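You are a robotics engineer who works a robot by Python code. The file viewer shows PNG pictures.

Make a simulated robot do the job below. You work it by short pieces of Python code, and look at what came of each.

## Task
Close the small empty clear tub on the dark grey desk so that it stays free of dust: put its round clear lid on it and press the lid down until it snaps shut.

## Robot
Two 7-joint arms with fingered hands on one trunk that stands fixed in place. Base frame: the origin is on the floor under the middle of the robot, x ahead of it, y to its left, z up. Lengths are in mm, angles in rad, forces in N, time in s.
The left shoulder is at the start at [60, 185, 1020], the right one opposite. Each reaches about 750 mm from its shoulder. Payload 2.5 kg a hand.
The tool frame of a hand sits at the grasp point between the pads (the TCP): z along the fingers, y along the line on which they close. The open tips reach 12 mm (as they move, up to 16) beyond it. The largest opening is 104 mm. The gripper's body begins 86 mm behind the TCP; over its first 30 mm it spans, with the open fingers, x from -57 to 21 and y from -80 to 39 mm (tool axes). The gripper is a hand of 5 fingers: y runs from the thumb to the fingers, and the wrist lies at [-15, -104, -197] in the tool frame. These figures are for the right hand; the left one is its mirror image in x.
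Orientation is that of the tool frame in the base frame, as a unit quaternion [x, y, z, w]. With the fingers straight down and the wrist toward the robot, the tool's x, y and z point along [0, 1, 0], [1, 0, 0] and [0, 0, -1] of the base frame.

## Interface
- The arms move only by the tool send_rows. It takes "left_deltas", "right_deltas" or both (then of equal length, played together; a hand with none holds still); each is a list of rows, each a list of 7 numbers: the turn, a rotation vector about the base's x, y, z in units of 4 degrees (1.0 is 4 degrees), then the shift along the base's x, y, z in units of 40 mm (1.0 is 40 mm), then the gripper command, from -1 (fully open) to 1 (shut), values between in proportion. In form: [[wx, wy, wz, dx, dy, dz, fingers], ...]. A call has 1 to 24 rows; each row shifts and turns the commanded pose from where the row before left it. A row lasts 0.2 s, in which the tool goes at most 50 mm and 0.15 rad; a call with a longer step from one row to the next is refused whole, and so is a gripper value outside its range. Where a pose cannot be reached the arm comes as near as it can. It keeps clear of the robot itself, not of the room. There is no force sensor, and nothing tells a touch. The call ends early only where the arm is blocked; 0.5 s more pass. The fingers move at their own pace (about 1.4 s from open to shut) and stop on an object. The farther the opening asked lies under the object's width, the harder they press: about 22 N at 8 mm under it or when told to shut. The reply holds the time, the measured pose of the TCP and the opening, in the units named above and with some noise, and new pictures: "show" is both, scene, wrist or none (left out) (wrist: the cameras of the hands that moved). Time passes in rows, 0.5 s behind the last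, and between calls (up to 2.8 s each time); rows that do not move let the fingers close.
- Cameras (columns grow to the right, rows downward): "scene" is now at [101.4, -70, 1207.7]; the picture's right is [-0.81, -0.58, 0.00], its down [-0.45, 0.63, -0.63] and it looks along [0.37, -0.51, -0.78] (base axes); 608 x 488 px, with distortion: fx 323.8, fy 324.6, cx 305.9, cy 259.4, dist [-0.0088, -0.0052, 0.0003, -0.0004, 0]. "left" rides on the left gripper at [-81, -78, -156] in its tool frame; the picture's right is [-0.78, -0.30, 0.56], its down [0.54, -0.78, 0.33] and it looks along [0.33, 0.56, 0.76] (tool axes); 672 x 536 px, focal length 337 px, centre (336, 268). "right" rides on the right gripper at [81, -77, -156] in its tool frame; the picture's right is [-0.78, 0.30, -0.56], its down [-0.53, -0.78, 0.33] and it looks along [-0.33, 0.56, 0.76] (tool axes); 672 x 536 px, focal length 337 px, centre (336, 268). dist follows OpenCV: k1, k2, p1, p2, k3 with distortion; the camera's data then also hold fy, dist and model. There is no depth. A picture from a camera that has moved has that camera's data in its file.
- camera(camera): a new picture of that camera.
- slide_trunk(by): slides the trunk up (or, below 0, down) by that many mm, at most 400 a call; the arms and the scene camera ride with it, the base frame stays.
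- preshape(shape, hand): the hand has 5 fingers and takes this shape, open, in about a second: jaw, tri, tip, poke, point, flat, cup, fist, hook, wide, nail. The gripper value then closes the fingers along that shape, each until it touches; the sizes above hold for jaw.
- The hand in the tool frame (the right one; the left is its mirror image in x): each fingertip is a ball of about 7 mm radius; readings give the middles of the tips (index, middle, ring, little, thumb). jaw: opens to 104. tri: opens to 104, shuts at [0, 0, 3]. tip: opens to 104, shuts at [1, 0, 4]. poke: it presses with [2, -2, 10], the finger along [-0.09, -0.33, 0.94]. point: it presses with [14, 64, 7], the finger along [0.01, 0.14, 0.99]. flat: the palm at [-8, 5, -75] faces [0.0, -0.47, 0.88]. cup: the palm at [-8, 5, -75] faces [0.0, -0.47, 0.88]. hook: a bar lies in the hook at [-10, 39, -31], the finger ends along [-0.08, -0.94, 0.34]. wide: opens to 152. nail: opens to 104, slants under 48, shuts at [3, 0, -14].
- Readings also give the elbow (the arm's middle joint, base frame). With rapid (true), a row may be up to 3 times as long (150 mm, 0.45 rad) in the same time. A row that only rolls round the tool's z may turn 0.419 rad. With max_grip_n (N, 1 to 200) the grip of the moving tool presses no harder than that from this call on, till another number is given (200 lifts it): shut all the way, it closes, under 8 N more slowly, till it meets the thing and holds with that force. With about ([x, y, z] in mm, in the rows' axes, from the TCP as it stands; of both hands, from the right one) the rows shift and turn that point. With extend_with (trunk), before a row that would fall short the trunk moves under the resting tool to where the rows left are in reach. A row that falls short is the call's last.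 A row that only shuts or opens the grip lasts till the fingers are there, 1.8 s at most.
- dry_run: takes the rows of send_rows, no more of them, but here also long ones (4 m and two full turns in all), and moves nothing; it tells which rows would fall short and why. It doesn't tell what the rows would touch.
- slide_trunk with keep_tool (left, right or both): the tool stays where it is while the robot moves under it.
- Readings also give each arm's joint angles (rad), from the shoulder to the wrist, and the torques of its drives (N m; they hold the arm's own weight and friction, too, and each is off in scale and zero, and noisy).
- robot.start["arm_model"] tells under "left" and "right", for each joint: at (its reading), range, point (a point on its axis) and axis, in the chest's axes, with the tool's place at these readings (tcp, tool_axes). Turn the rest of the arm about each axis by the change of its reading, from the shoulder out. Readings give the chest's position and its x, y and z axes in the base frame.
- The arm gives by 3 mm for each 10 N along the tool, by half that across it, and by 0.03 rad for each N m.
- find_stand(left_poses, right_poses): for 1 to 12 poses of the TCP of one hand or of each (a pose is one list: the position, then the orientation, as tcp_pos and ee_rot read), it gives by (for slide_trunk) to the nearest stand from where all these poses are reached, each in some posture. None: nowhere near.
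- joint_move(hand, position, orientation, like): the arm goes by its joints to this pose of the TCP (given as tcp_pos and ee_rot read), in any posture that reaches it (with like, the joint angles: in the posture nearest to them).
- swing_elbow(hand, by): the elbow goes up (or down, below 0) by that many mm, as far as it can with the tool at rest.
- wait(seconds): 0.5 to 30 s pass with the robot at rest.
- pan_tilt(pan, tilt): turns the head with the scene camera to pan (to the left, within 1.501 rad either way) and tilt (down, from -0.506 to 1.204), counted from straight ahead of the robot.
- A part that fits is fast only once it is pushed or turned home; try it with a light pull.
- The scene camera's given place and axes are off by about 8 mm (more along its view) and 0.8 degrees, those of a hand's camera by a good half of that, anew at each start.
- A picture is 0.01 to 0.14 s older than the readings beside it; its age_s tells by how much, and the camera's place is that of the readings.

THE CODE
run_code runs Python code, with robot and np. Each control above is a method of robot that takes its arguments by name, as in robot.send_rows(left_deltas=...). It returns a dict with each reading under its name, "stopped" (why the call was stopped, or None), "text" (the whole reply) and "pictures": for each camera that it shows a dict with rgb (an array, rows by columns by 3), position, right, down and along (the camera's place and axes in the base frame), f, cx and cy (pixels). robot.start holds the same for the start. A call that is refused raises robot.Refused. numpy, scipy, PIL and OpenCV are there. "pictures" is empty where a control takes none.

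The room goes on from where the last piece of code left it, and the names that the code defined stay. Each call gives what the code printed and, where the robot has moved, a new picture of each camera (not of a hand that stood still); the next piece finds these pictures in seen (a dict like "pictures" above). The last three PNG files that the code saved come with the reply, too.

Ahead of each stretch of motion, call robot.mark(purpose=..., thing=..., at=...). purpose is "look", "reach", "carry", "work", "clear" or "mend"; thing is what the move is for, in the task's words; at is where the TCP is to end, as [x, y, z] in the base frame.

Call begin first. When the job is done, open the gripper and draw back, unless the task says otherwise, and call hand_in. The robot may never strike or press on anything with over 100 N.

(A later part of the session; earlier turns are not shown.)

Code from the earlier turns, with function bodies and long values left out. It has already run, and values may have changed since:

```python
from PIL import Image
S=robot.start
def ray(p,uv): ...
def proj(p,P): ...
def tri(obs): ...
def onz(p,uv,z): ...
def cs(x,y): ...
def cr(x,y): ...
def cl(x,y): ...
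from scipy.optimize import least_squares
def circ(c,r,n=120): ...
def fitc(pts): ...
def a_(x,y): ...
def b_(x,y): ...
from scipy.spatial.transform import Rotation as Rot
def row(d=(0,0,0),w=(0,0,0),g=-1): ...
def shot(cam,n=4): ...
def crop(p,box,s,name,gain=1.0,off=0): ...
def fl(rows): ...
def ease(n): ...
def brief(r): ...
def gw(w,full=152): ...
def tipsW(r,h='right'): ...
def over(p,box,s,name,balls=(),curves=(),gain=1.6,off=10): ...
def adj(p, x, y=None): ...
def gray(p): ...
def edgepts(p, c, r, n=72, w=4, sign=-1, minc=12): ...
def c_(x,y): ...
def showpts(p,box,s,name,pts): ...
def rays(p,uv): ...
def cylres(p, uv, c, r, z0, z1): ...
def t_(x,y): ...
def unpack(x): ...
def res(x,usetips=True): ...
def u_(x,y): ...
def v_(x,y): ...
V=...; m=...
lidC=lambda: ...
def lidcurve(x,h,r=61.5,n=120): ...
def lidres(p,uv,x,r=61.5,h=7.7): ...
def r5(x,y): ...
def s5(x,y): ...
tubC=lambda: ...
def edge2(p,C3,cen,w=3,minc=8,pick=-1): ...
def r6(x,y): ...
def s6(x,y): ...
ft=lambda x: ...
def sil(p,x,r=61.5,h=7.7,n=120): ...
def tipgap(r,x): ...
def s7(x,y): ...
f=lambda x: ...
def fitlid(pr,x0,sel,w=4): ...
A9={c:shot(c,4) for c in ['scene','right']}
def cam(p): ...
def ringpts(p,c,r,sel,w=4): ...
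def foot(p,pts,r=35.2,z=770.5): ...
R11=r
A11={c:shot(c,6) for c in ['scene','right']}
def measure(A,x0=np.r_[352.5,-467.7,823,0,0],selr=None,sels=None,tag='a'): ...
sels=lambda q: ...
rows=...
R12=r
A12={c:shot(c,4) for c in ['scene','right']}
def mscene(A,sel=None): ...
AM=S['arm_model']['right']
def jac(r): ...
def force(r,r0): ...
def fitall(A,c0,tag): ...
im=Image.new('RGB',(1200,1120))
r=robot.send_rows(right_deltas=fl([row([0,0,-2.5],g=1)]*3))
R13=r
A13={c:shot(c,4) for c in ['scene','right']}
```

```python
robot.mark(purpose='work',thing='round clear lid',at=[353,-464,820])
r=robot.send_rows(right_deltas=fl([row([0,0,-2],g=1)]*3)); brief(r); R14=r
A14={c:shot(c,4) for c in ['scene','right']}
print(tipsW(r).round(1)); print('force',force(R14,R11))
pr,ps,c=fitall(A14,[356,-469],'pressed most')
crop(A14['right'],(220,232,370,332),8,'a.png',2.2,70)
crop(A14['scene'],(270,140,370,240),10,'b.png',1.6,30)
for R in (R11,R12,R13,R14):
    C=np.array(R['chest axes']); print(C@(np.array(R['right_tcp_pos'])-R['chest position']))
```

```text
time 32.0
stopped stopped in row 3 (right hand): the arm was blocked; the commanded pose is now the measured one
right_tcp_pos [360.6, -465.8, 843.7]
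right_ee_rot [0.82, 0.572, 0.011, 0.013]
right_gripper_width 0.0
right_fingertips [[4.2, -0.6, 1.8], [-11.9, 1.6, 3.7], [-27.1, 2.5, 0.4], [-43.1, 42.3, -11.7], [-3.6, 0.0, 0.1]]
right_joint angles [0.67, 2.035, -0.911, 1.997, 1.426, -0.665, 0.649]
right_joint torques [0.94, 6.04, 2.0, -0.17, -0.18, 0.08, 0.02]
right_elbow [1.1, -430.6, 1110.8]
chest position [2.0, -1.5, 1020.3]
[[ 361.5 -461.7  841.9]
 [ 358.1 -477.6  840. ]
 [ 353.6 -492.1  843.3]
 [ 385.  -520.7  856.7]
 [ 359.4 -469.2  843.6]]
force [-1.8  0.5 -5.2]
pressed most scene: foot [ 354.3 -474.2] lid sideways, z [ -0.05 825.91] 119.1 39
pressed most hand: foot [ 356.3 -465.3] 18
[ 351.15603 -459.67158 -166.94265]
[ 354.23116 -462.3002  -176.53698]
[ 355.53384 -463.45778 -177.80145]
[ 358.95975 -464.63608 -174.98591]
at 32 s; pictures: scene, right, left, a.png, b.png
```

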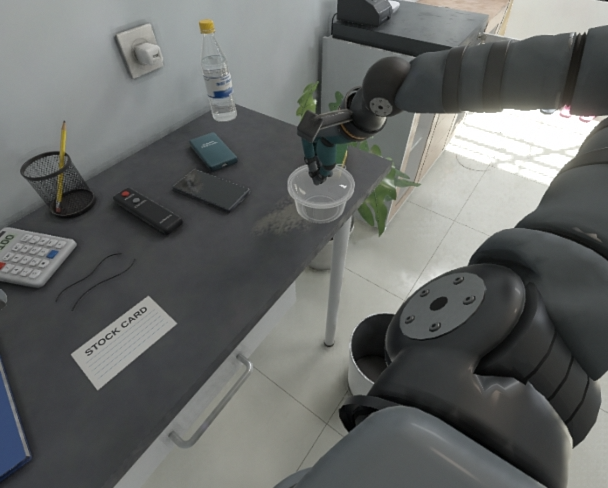

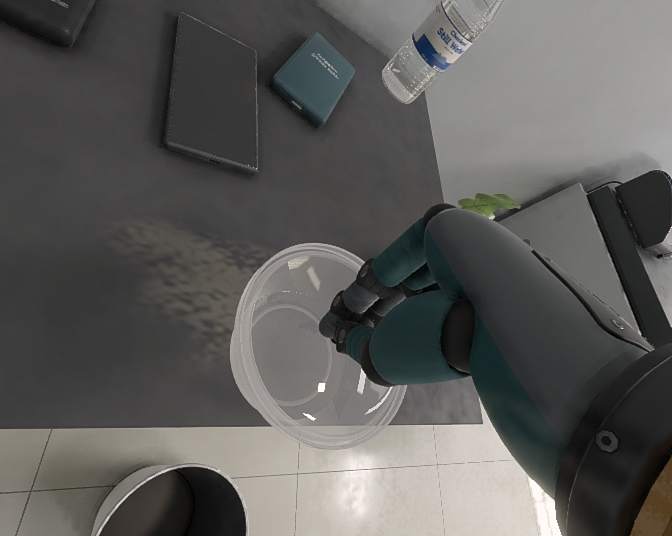

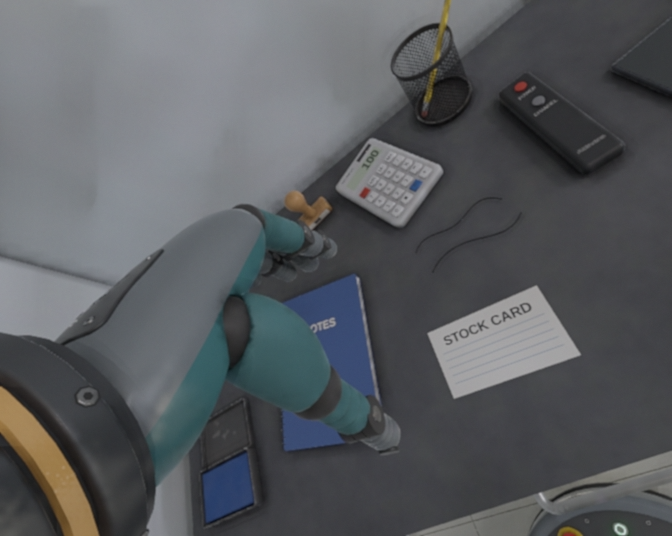

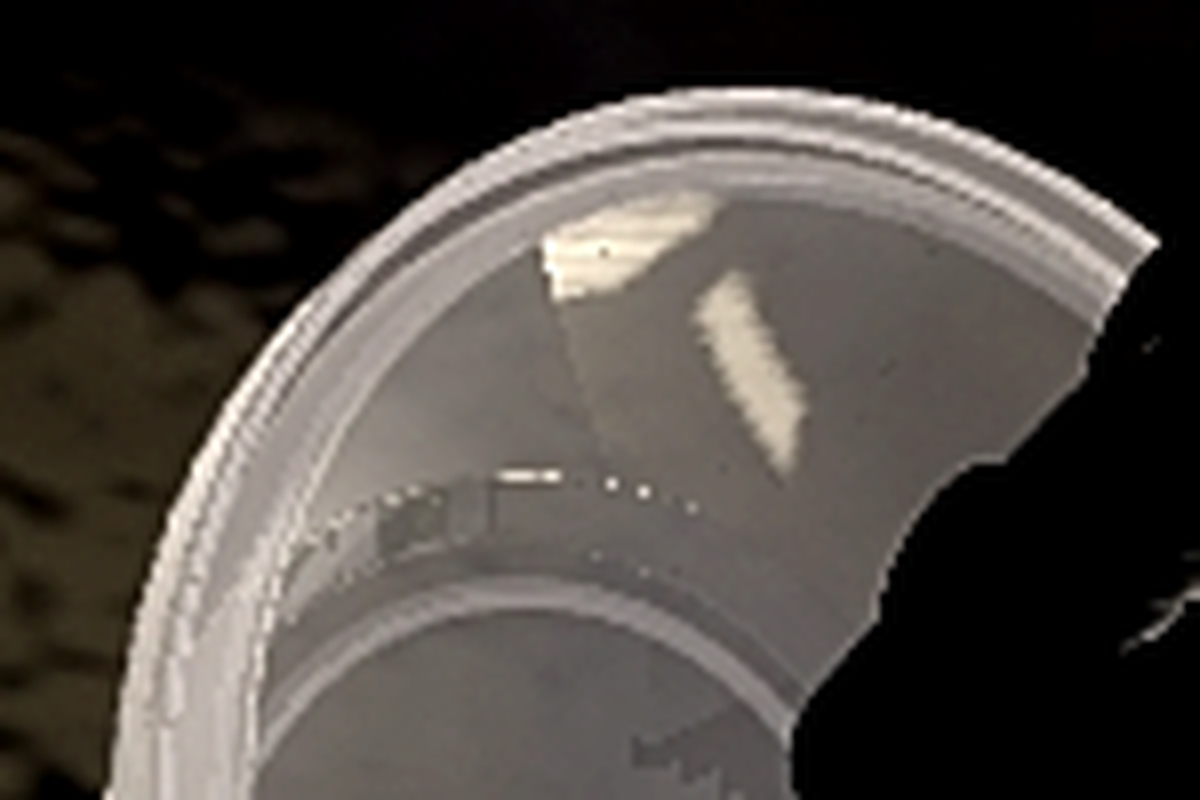

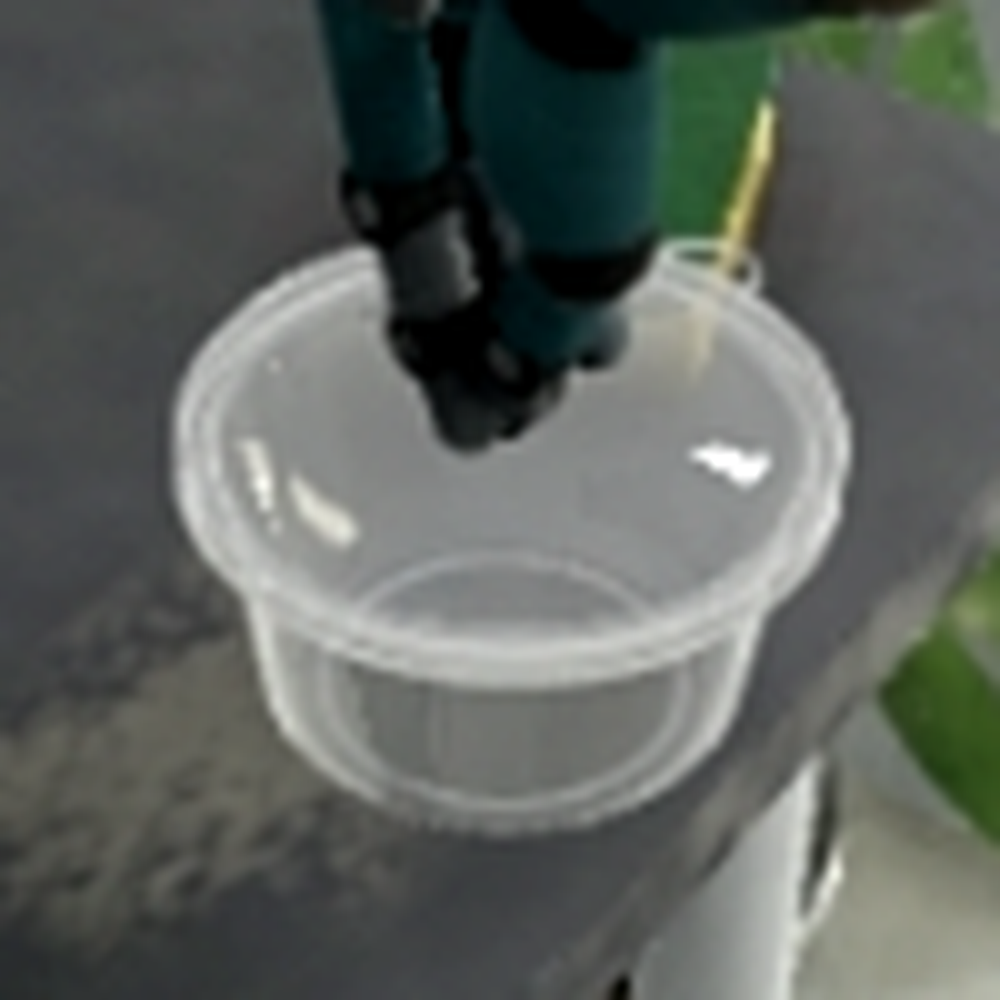

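```python
A15={c:shot(c,5) for c in ['scene','right']}
ps=adj(A15['scene'],m['s']); pr=adj(A15['right'],m['r'])
c=np.array([361,-473.])
for it in range(3):
    fp=ringpts(ps,[*c,770.5],35.2,lambda a:a[1]>212 or a[1]<200,2.2); c=least_squares(lambda cc:cylres(ps,fp,cc,35.2,770.5,770.5),c,loss='soft_l1',f_scale=0.3).x
print('foot scene',c.round(1),len(fp)); x=np.r_[c,824,0,0]
for it in range(3):
    es=edge2(ps,sil(ps,x,n=200),x[:3],w=1.6,minc=5); es=np.array([q for q in es if (q[0]<293 and 175<q[1]<195) or (q[0]<304 and q[1]<176) or (303<q[0]<340 and q[1]>202) or (q[0]>349 and 172<q[1]<196)])
    s=least_squares(lambda y: lidres(ps,es,np.r_[c[0]+y[0]*0.82,c[1]+y[0]*0.57,y[1],0,0])/0.3,[0,823],loss='soft_l1'); x=np.r_[c+s.x[0]*np.array([.82,.57]),s.x[1],0,0]
print('lid sideways,z',s.x.round(2),s.cost,len(es))
ch=np.array([361,-476.])
for it in range(3):
    fp=ringpts(pr,[*ch,770.5],35.2,lambda a:a[0]>256 and (a[0]<305 or (a[1]<315 and a[0]<315)),4); ch=least_squares(lambda cc:cylres(pr,fp,cc,35.2,770.5,770.5),ch,loss='soft_l1',f_scale=0.3).x
print('foot hand',ch.round(1),len(fp))
xh=np.r_[ch,824,0,0]
over(pr,(215,230,425,460),5,'a.png',curves=[lidcurve(xh,0),lidcurve(xh,7.7),lidcurve(xh,2.8,58.1)],gain=1.6,off=30)
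over(ps,(270,140,370,240),10,'b.png',curves=[lidcurve(x,0),lidcurve(x,7.7)],gain=1.6,off=30)
print('sponge corners',[onz(V['r0'],q,800).round() for q in [(338,312),(337,353),(383,319)]],[onz(V['s0'],q,800).round() for q in [(311,166),(340,170),(347,145),(320,141)]])
```

```text
foot scene [ 361.  -473.3] 59
lid sideways,z [ -0.01 824.13] 39.011227004839924 114
foot hand [ 361.2 -475.3] 35
sponge corners [array([ 434., -546.,  800.]), array([ 374., -567.,  800.]), array([ 469., -632.,  800.])] [array([ 428., -540.,  800.]), array([ 371., -563.,  800.]), array([ 406., -649.,  800.]), array([ 464., -629.,  800.])]
at 32 s; pictures: a.png, b.png
```

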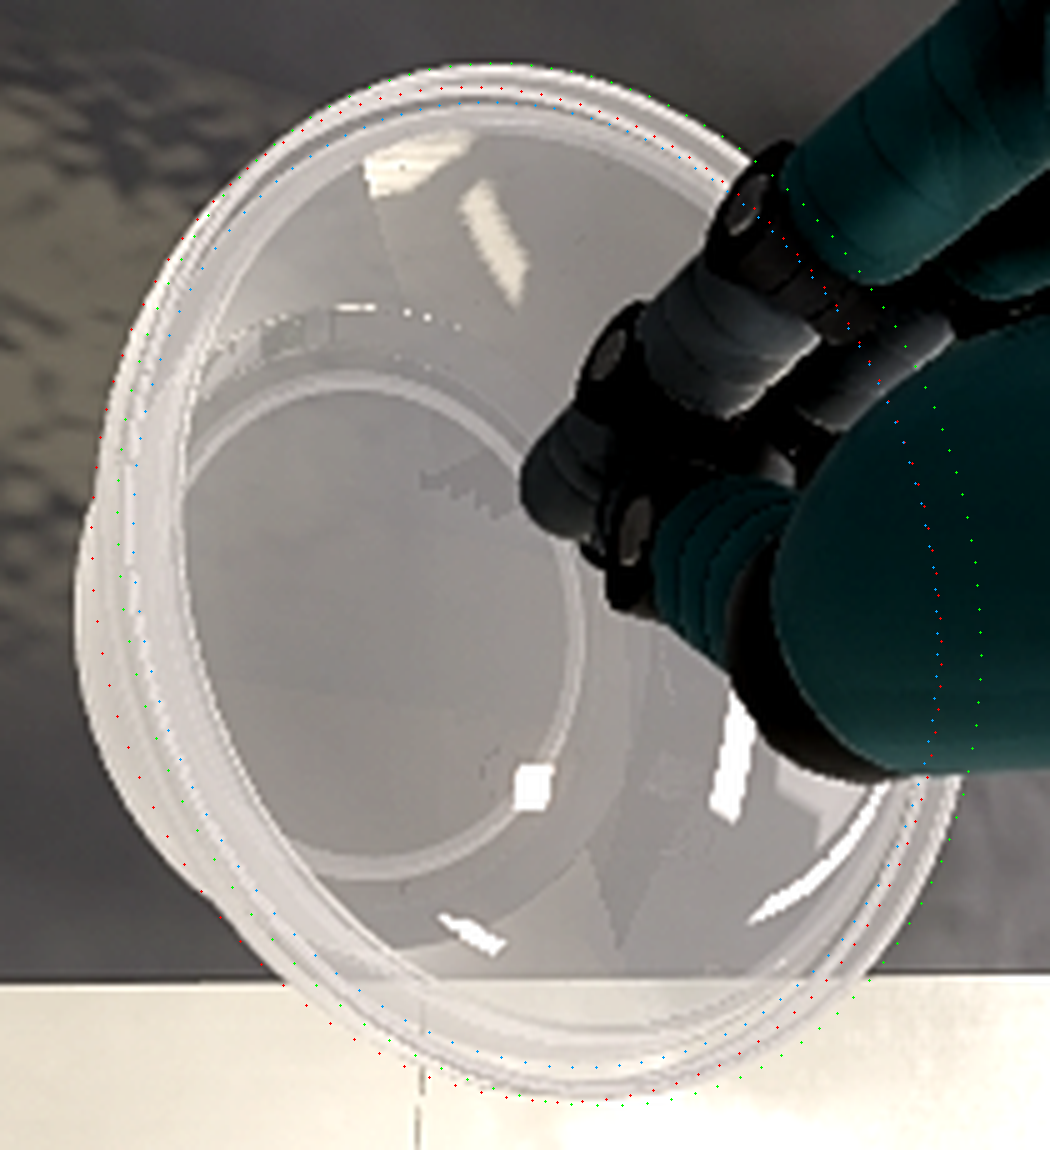

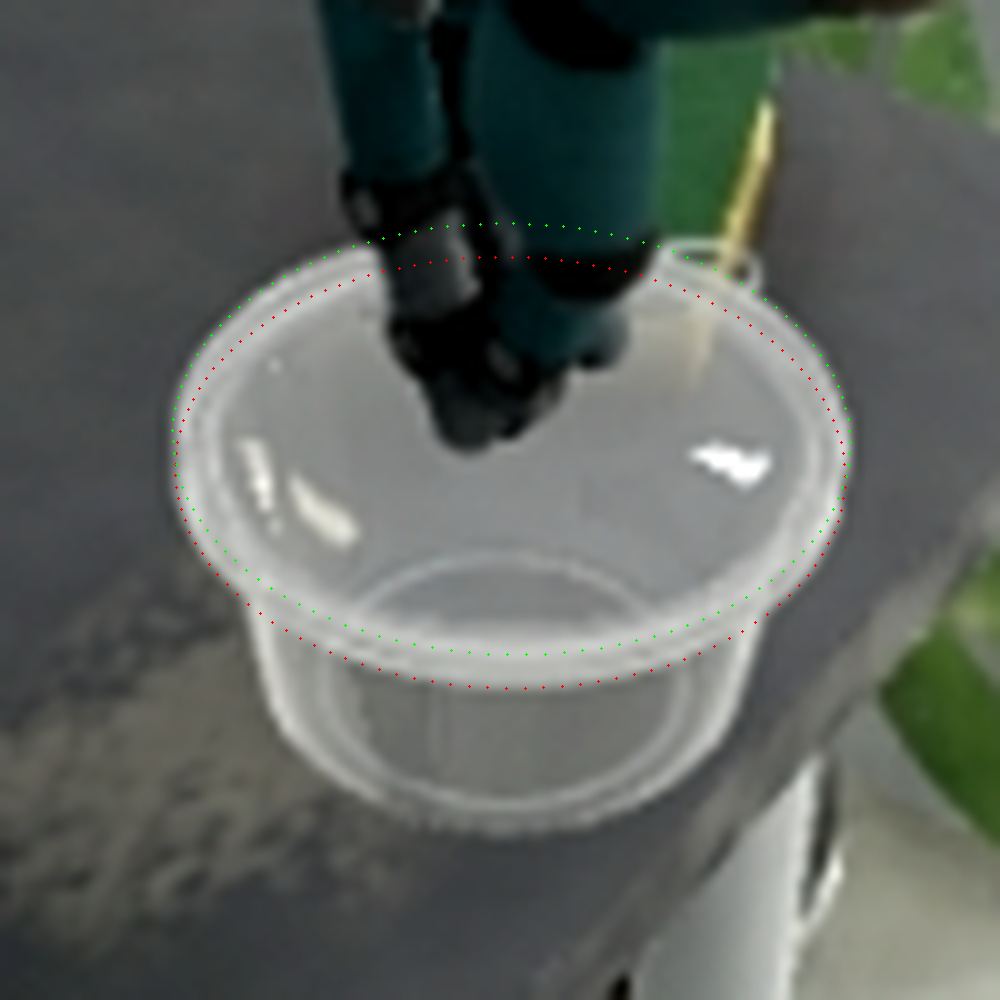

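```python
robot.mark(purpose='reach',thing='round clear lid',at=[360.6,-468.2,823])
rows=[row([0,0,7],g=1),row([0,0,6],g=1),row([0,-1,0],g=gw(138)),row(g=gw(138))]
r=robot.send_rows(right_deltas=fl(rows)); brief(r)
for k in range(3):
    if r['right_gripper_width']>134: break
    r=robot.wait(seconds=0.5); print(r['right_gripper_width'])
R16=r
if r['right_gripper_width']>134 and r['stopped'] is None:
    d=np.array([360.6,-468.2,823])-np.array(r['right_tcp_pos']); print(d)
    r=robot.send_rows(right_deltas=fl([row(d*e,g=gw(138)) for e in ease(4)])); brief(r); R17=r
    A17={c:shot(c,2) for c in ['scene','right']}
    print(tipgap(r,np.r_[361,-474.3,824,0,0]))
```

```text
time 33.2
stopped None
right_tcp_pos [358.5, -465.7, 854.4]
right_ee_rot [0.821, 0.571, 0.01, 0.011]
right_gripper_width 137.8
right_fingertips [[6.6, 74.8, -8.3], [-10.7, 76.2, -7.0], [-28.7, 74.8, -10.1], [-43.9, 70.4, -30.6], [-1.3, -76.0, -7.8]]
right_joint angles [0.681, 2.054, -0.887, 1.998, 1.473, -0.693, 0.618]
right_joint torques [2.87, 7.33, 4.55, -1.1, -0.35, 0.73, 0.05]
right_elbow [-1.3, -432.6, 1115.2]
chest position [2.3, -1.8, 1020.8]
[  2.1  -2.5 -31.4]
time 34.3
stopped None
right_tcp_pos [362.5, -467.6, 823.7]
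right_ee_rot [0.821, 0.571, 0.01, 0.011]
right_gripper_width 138.9
right_fingertips [[6.4, 75.8, -7.8], [-10.7, 76.2, -7.0], [-28.0, 77.0, -11.7], [-44.2, 72.4, -31.0], [0.5, -77.9, -9.1]]
right_joint angles [0.651, 2.005, -0.958, 1.99, 1.349, -0.618, 0.702]
right_joint torques [2.68, 7.18, 4.57, -0.9, -0.38, 0.67, 0.07]
right_elbow [12.1, -437.8, 1105.7]
chest position [2.4, -2.0, 1020.8]
[[ 14.3   9.8 -10.4]
 [ 13.6   8.9 -23.4]
 [ 17.1  13.6 -36. ]
 [ 18.4  32.6 -48.4]
 [ 17.9   6.5 154.4]]
at 34 s; pictures: scene, right
```

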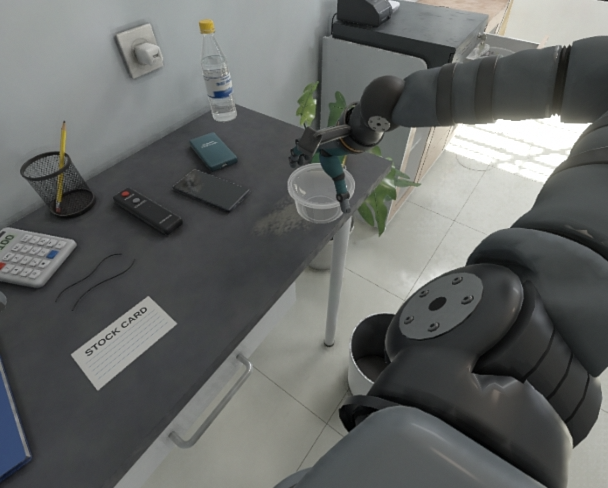

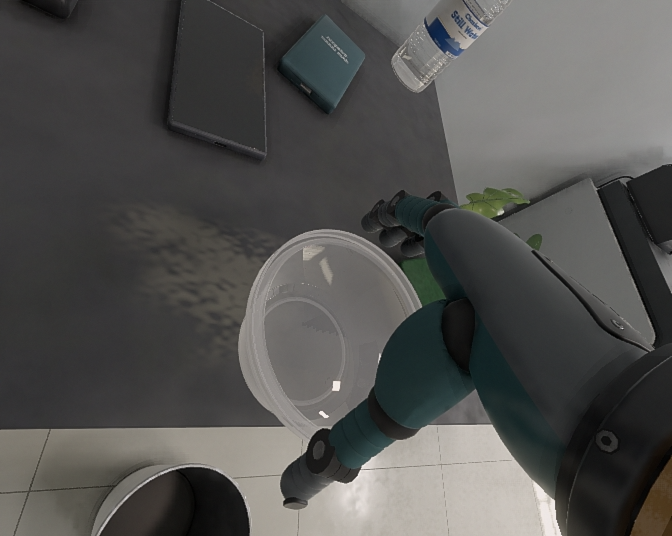

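```python
robot.mark(purpose='work',thing='round clear lid',at=[361.5,-468,828])
r=robot.send_rows(right_deltas=fl([row([-0.5,-0.3,-1.5],g=gw(128)),row(g=gw(116)),row(g=gw(116)),row([0,0,3],g=gw(116)),row([0,0,3.5],g=gw(116))])); brief(r); R18=r
A18={c:shot(c,3) for c in ['scene','right']}
im=Image.new('RGB',(1400,1400))
for i,A in enumerate([A17,A18]):
    a=np.clip((A['scene']['rgb'].astype(float)-30)*1.6,0,255).astype(np.uint8)
    im.paste(Image.fromarray(a).crop((270,140,370,240)).resize((700,700),Image.LANCZOS),(700*i,0))
    a=np.clip((A['right']['rgb'].astype(float)-30)*1.5,0,255).astype(np.uint8)
    im.paste(Image.fromarray(a).crop((210,215,443,448)).resize((700,700),Image.LANCZOS),(700*i,700))
im.save('a.png')
```

```text
time 36.2
stopped None
right_tcp_pos [361.0, -469.2, 828.4]
right_ee_rot [0.821, 0.571, 0.009, 0.012]
right_gripper_width 117.6
right_fingertips [[6.6, 67.2, -1.2], [-10.8, 67.1, -0.2], [-27.3, 63.6, -1.1], [-42.7, 57.7, -20.3], [-0.2, -66.6, -3.0]]
right_joint angles [0.656, 2.016, -0.949, 1.991, 1.37, -0.625, 0.686]
right_joint torques [2.97, 6.9, 4.81, -1.19, -0.25, 0.59, -0.02]
right_elbow [5.4, -436.5, 1107.9]
chest position [2.3, -1.9, 1020.8]
at 36 s; pictures: scene, right, a.png
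```

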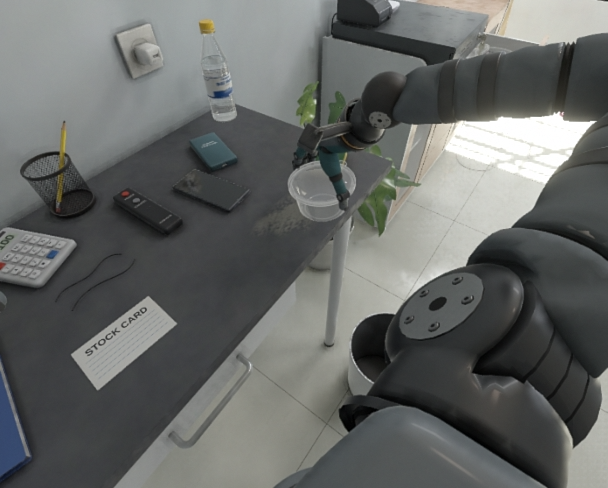

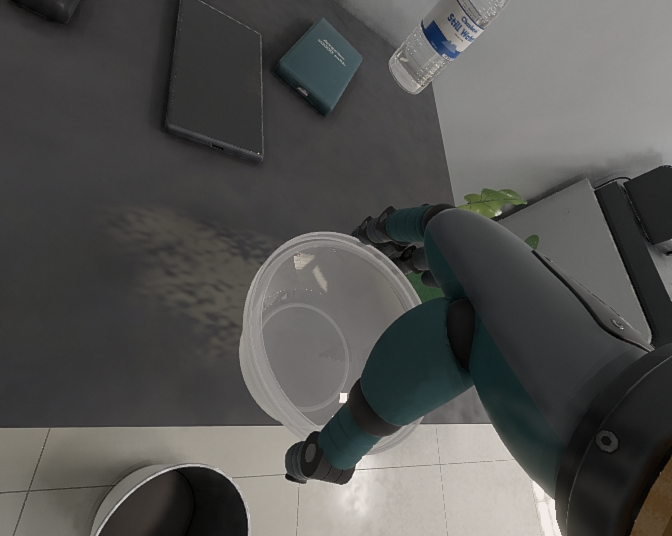

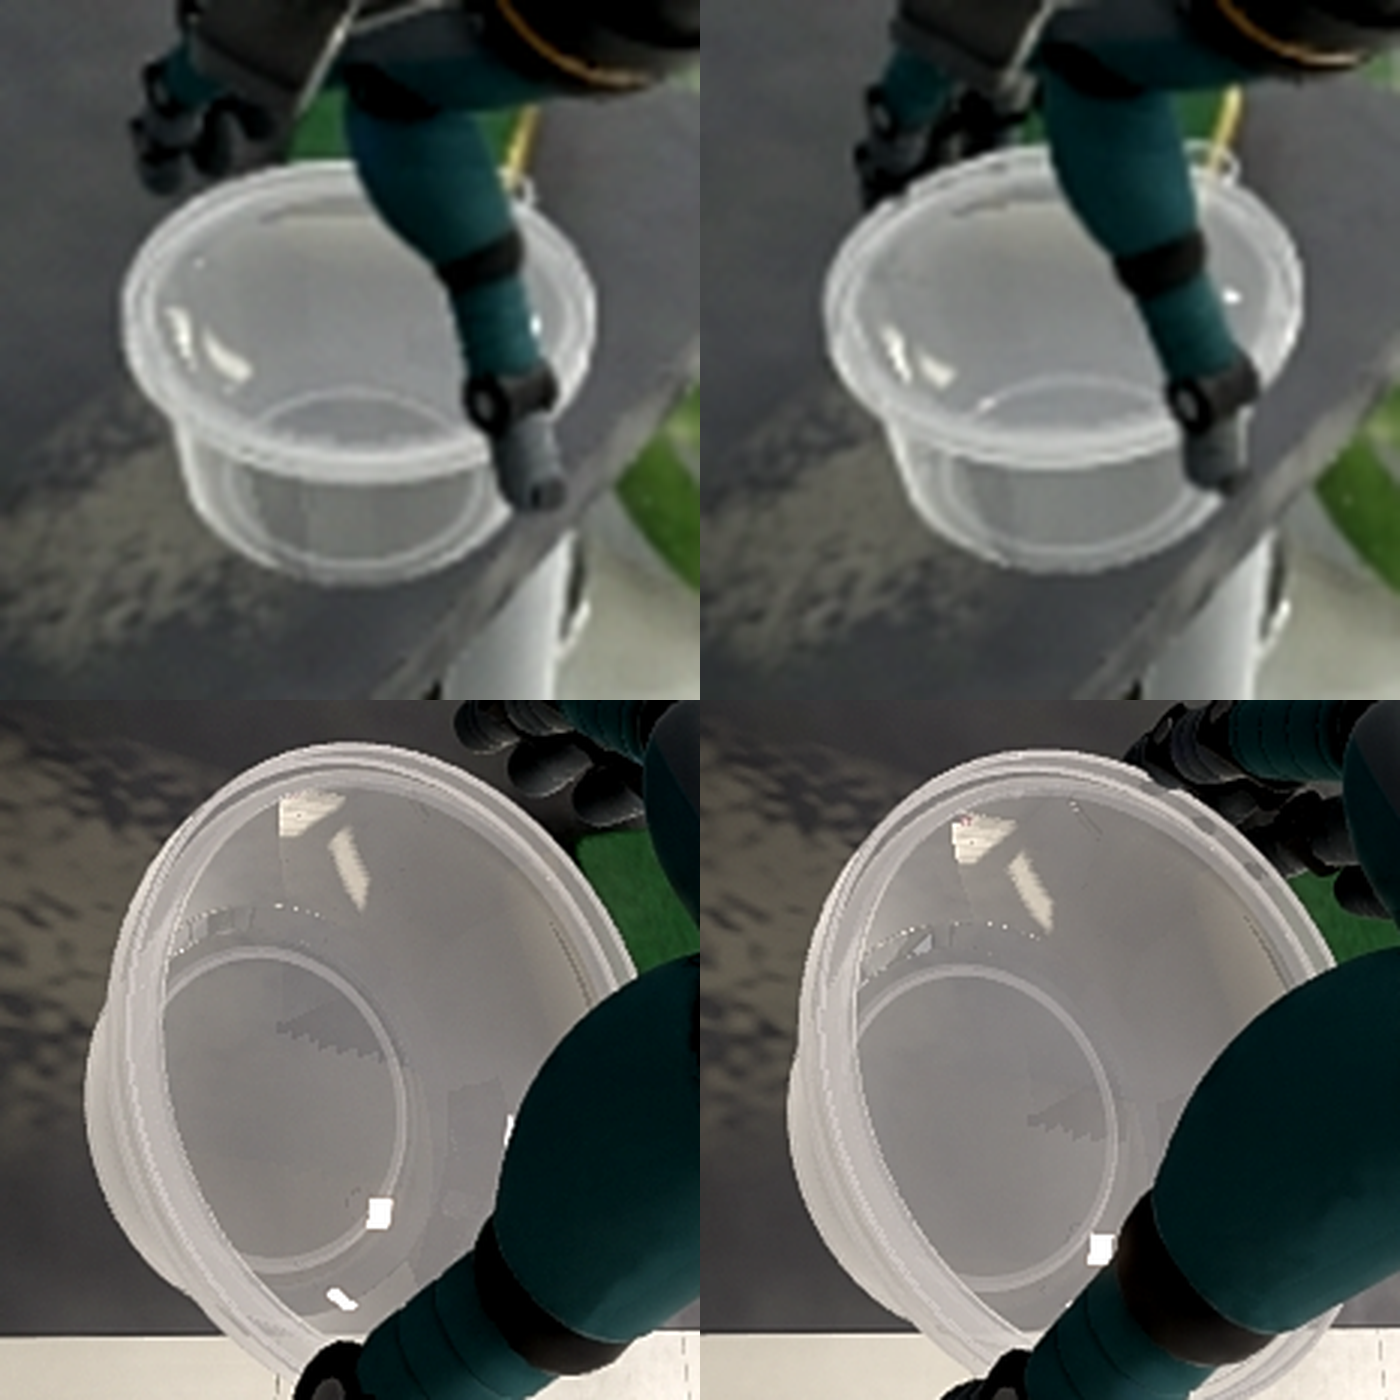

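```python
for tag,A in (('down',A17),('pulled',A18)):
    ps=adj(A['scene'],m['s']); pr=adj(A['right'],m['r'])
    c=np.array([361,-474,770.5 if tag=='down' else 773])
    for it in range(3):
        fs=ringpts(ps,c,35.2,lambda a:(a[1]>212 and a[0]<334) or (a[1]<198 and a[0]<330),2.5)
        fh=ringpts(pr,c,35.2,lambda a:a[0]>275 and not (a[0]<302 and a[1]>380),5)
        c=least_squares(lambda y:np.r_[cylres(ps,fs,y[:2],35.2,y[2],y[2]),cylres(pr,fh,y[:2],35.2,y[2],y[2])],c,loss='soft_l1',f_scale=0.4).x
    x=np.r_[361,-474,824 if tag=='down' else 828,0,0]
    for it in range(3):
        es=edge2(ps,sil(ps,x,n=200),x[:3],w=1.8,minc=5); es=np.array([q for q in es if (q[0]<293 and 174<q[1]<194) or (305<q[0]<318 and q[1]<170) or (303<q[0]<334 and q[1]>200) or (q[0]>350 and 170<q[1]<192)])
        er=edge2(pr,sil(pr,x,n=200),x[:3],w=3,minc=8); er=np.array([q for q in er if (q[0]<348 and q[1]<300) or (q[0]>407 and 283<q[1]<303)])
        x=least_squares(lambda y:np.r_[lidres(ps,es,y),lidres(pr,er,y)],x,loss='soft_l1',f_scale=0.4,x_scale='jac').x
    print(tag,'foot',c.round(1),'lid',x[:3].round(1),np.degrees(x[3:]).round(1),'lid over foot',round(np.linalg.norm(x[:3]-c),1))
im=Image.new('RGB',(1200,1500))
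for i,A in enumerate([A17,A18,A9]):
    a=np.clip((A['right']['rgb'].astype(float)-70)*2.2,0,255).astype(np.uint8)
    im.paste(Image.fromarray(a).crop((245,222,437,302)).resize((1200,500),Image.LANCZOS),(0,500*i))
im.save('a.png')
```

```text
down foot [ 361.3 -478.3  767.1] lid [ 363.7 -478.5  819.5] [-1.   0.1] lid over foot 52.5
pulled foot [ 355.7 -474.2  776.6] lid [ 360.3 -475.   828. ] [-2.3  3.6] lid over foot 51.6
at 36 s; pictures: a.png
```

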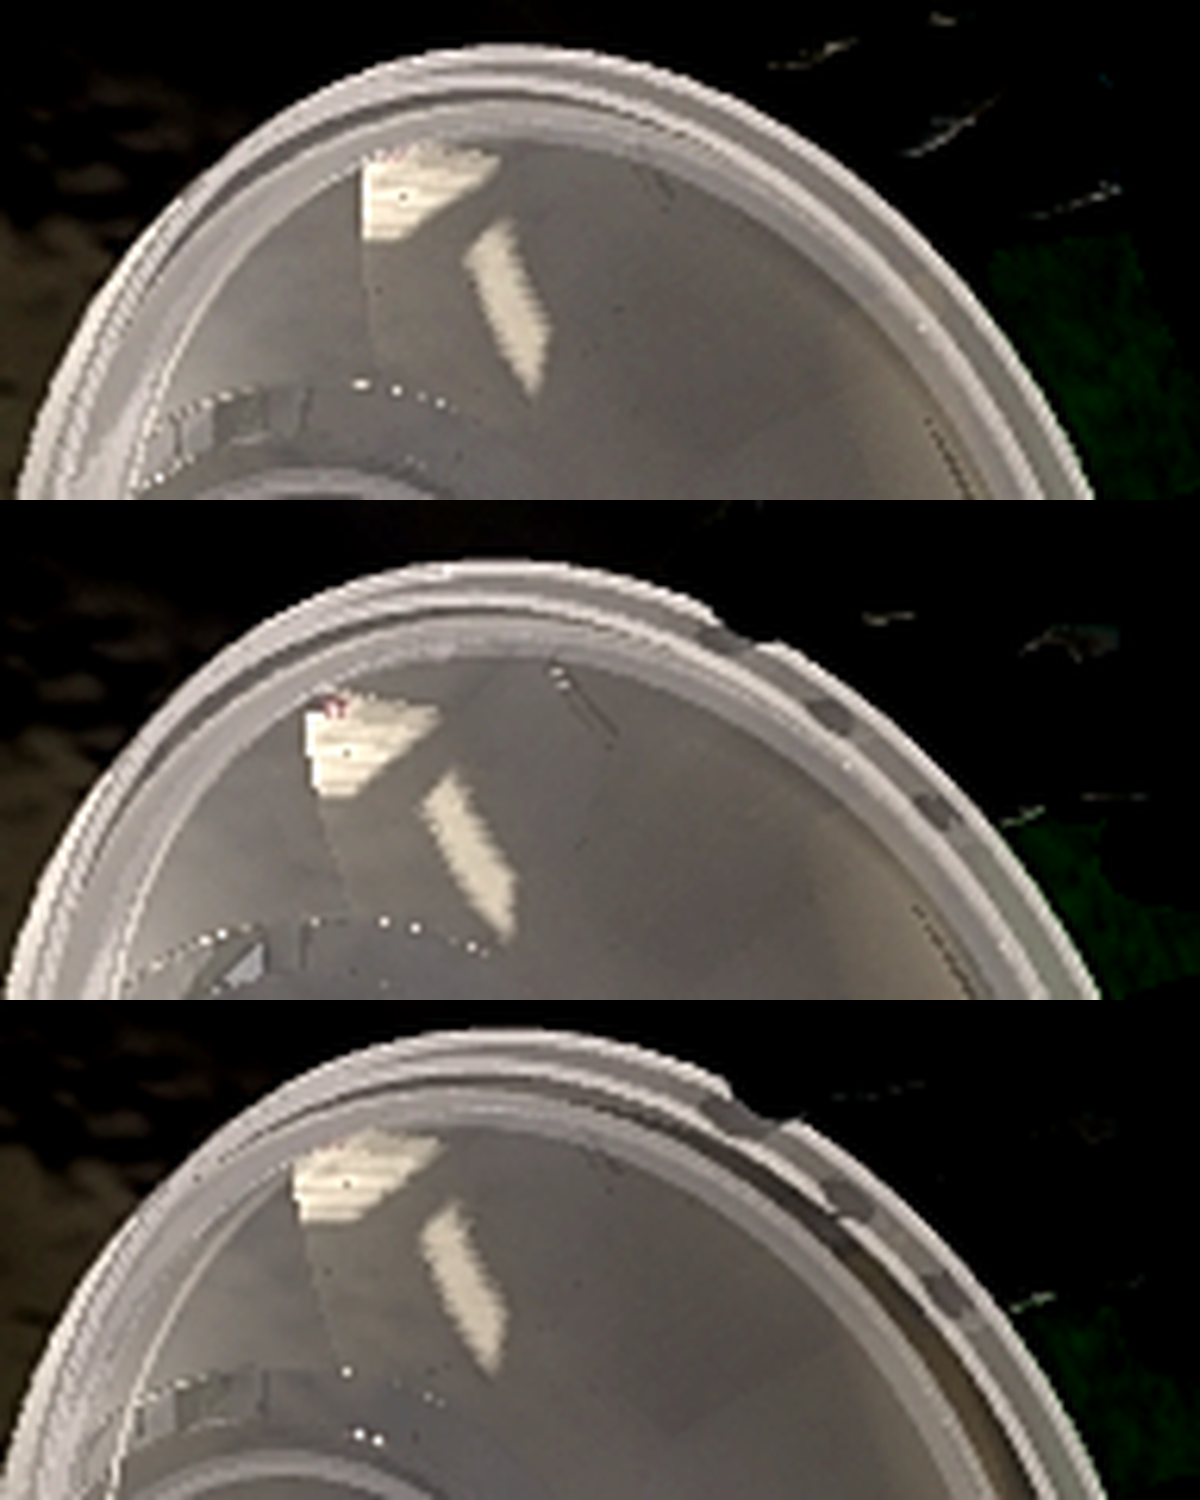

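```python
robot.mark(purpose='carry',thing='small clear tub with its lid',at=[361.5,-469,822])
r=robot.send_rows(right_deltas=fl([row([0.5,0,-3.5],g=gw(116)),row([0.3,0,-2.5],g=gw(116))])); brief(r)
robot.mark(purpose='clear',thing='small clear tub with its lid',at=[335,-460,950])
rows=[row(g=-1),row([0,0,8],g=-1),row([0,0,20],g=-1),row([-4,1,30],g=-1),row([-9,3,32],g=-1),row([-9,3,26],g=-1),row([-5,2,12],g=-1)]
r=robot.send_rows(right_deltas=fl(rows)); brief(r); R19=r
A19={c:shot(c,4) for c in ['scene','right']}
ps=adj(A19['scene'],m['s']); c=np.array([361,-473.])
for it in range(3):
    fp=ringpts(ps,[*c,770.5],35.2,lambda a:a[1]>212 or a[1]<200,2.2); c=least_squares(lambda cc:cylres(ps,fp,cc,35.2,770.5,770.5),c,loss='soft_l1',f_scale=0.3).x
print('foot scene',c.round(1),len(fp)); x=np.r_[c,824,0,0]
for it in range(3):
    es=edge2(ps,sil(ps,x,n=200),x[:3],w=1.6,minc=5); es=np.array([q for q in es if (q[0]<293 and 175<q[1]<195) or (q[0]<304 and q[1]<176) or (303<q[0]<340 and q[1]>202) or (q[0]>349 and 172<q[1]<196)])
    s=least_squares(lambda y: lidres(ps,es,np.r_[c[0]+y[0]*0.82,c[1]+y[0]*0.57,y[1],0,0])/0.3,[0,823],loss='soft_l1'); x=np.r_[c+s.x[0]*np.array([.82,.57]),s.x[1],0,0]
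print('lid sideways,z',s.x.round(2),s.cost,len(es))
crop(A19['scene'],(260,130,380,245),8,'a.png',1.6,30)
crop(A19['right'],(170,230,380,440),5,'b.png',1.5,20)
```

```text
time 37.4
stopped None
right_tcp_pos [361.3, -468.7, 822.5]
right_ee_rot [0.82, 0.572, 0.011, 0.012]
right_gripper_width 117.5
right_fingertips [[6.5, 67.3, -0.6], [-11.9, 66.0, -0.6], [-27.3, 63.6, -1.1], [-42.7, 57.7, -20.3], [0.0, -68.3, -3.3]]
right_joint angles [0.651, 2.002, -0.96, 1.984, 1.347, -0.613, 0.7]
right_joint torques [2.16, 6.95, 3.6, -0.82, -0.23, 0.52, -0.01]
right_elbow [13.0, -437.6, 1105.5]
chest position [1.6, -1.1, 1020.3]
time 40.3
stopped None
right_tcp_pos [332.7, -460.3, 950.4]
right_ee_rot [0.821, 0.571, 0.01, 0.012]
right_gripper_width 151.0
right_fingertips [[5.3, 81.6, -14.1], [-10.7, 82.9, -13.5], [-28.2, 84.4, -17.0], [-44.6, 75.5, -34.9], [0.1, -82.5, -15.1]]
right_joint angles [0.785, 2.194, -0.686, 1.977, 1.782, -0.942, 0.421]
right_joint torques [2.14, 6.37, 4.46, -2.05, -0.17, 0.67, -0.02]
right_elbow [-33.3, -412.3, 1136.5]
chest position [1.8, -1.3, 1020.2]
foot scene [ 361.6 -473.1] 59
lid sideways,z [  0.04 824.02] 30.39235209015727 114
at 40 s; pictures: scene, right, a.png, b.png
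```

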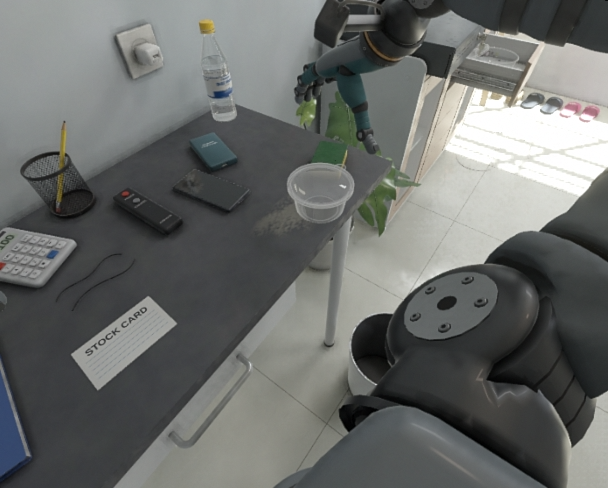

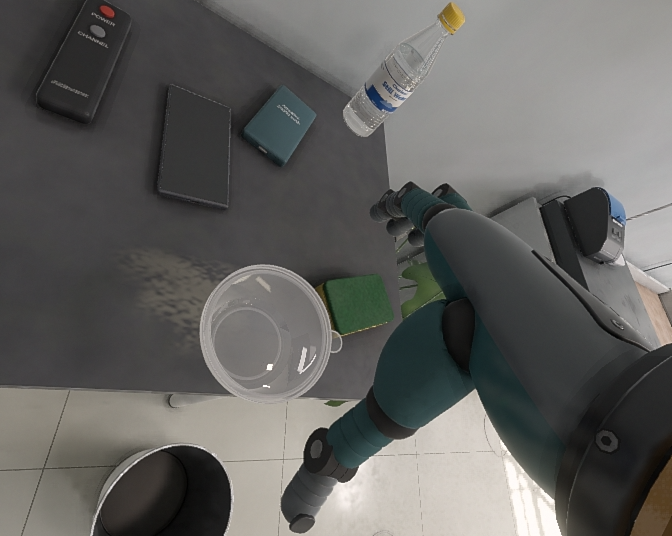

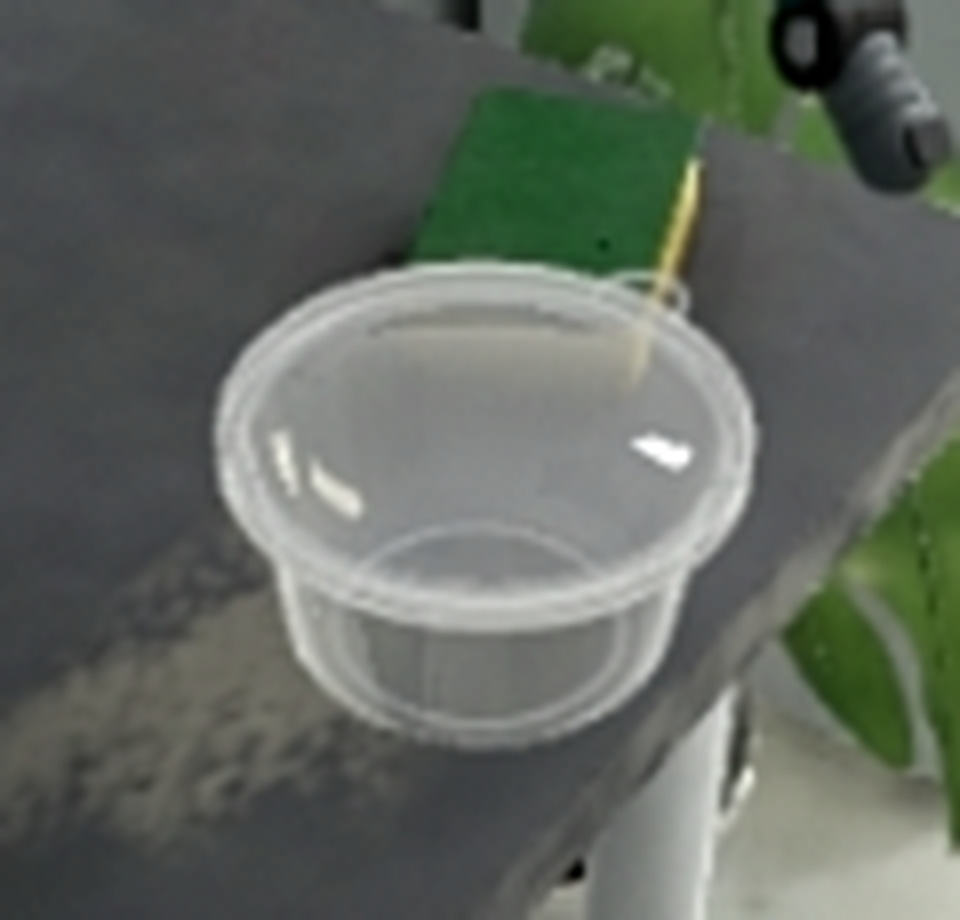

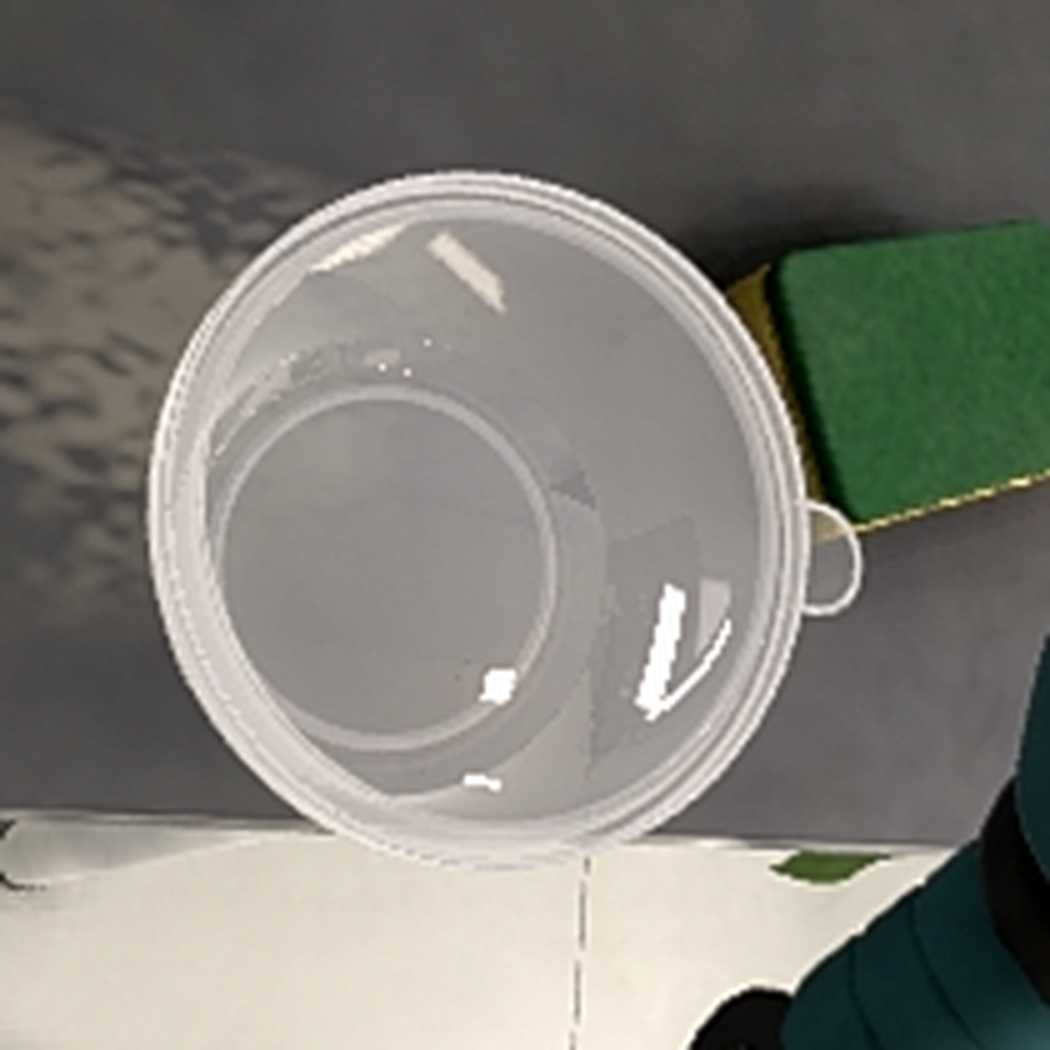

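Request:
hand_in()

```text
Handed in.
```

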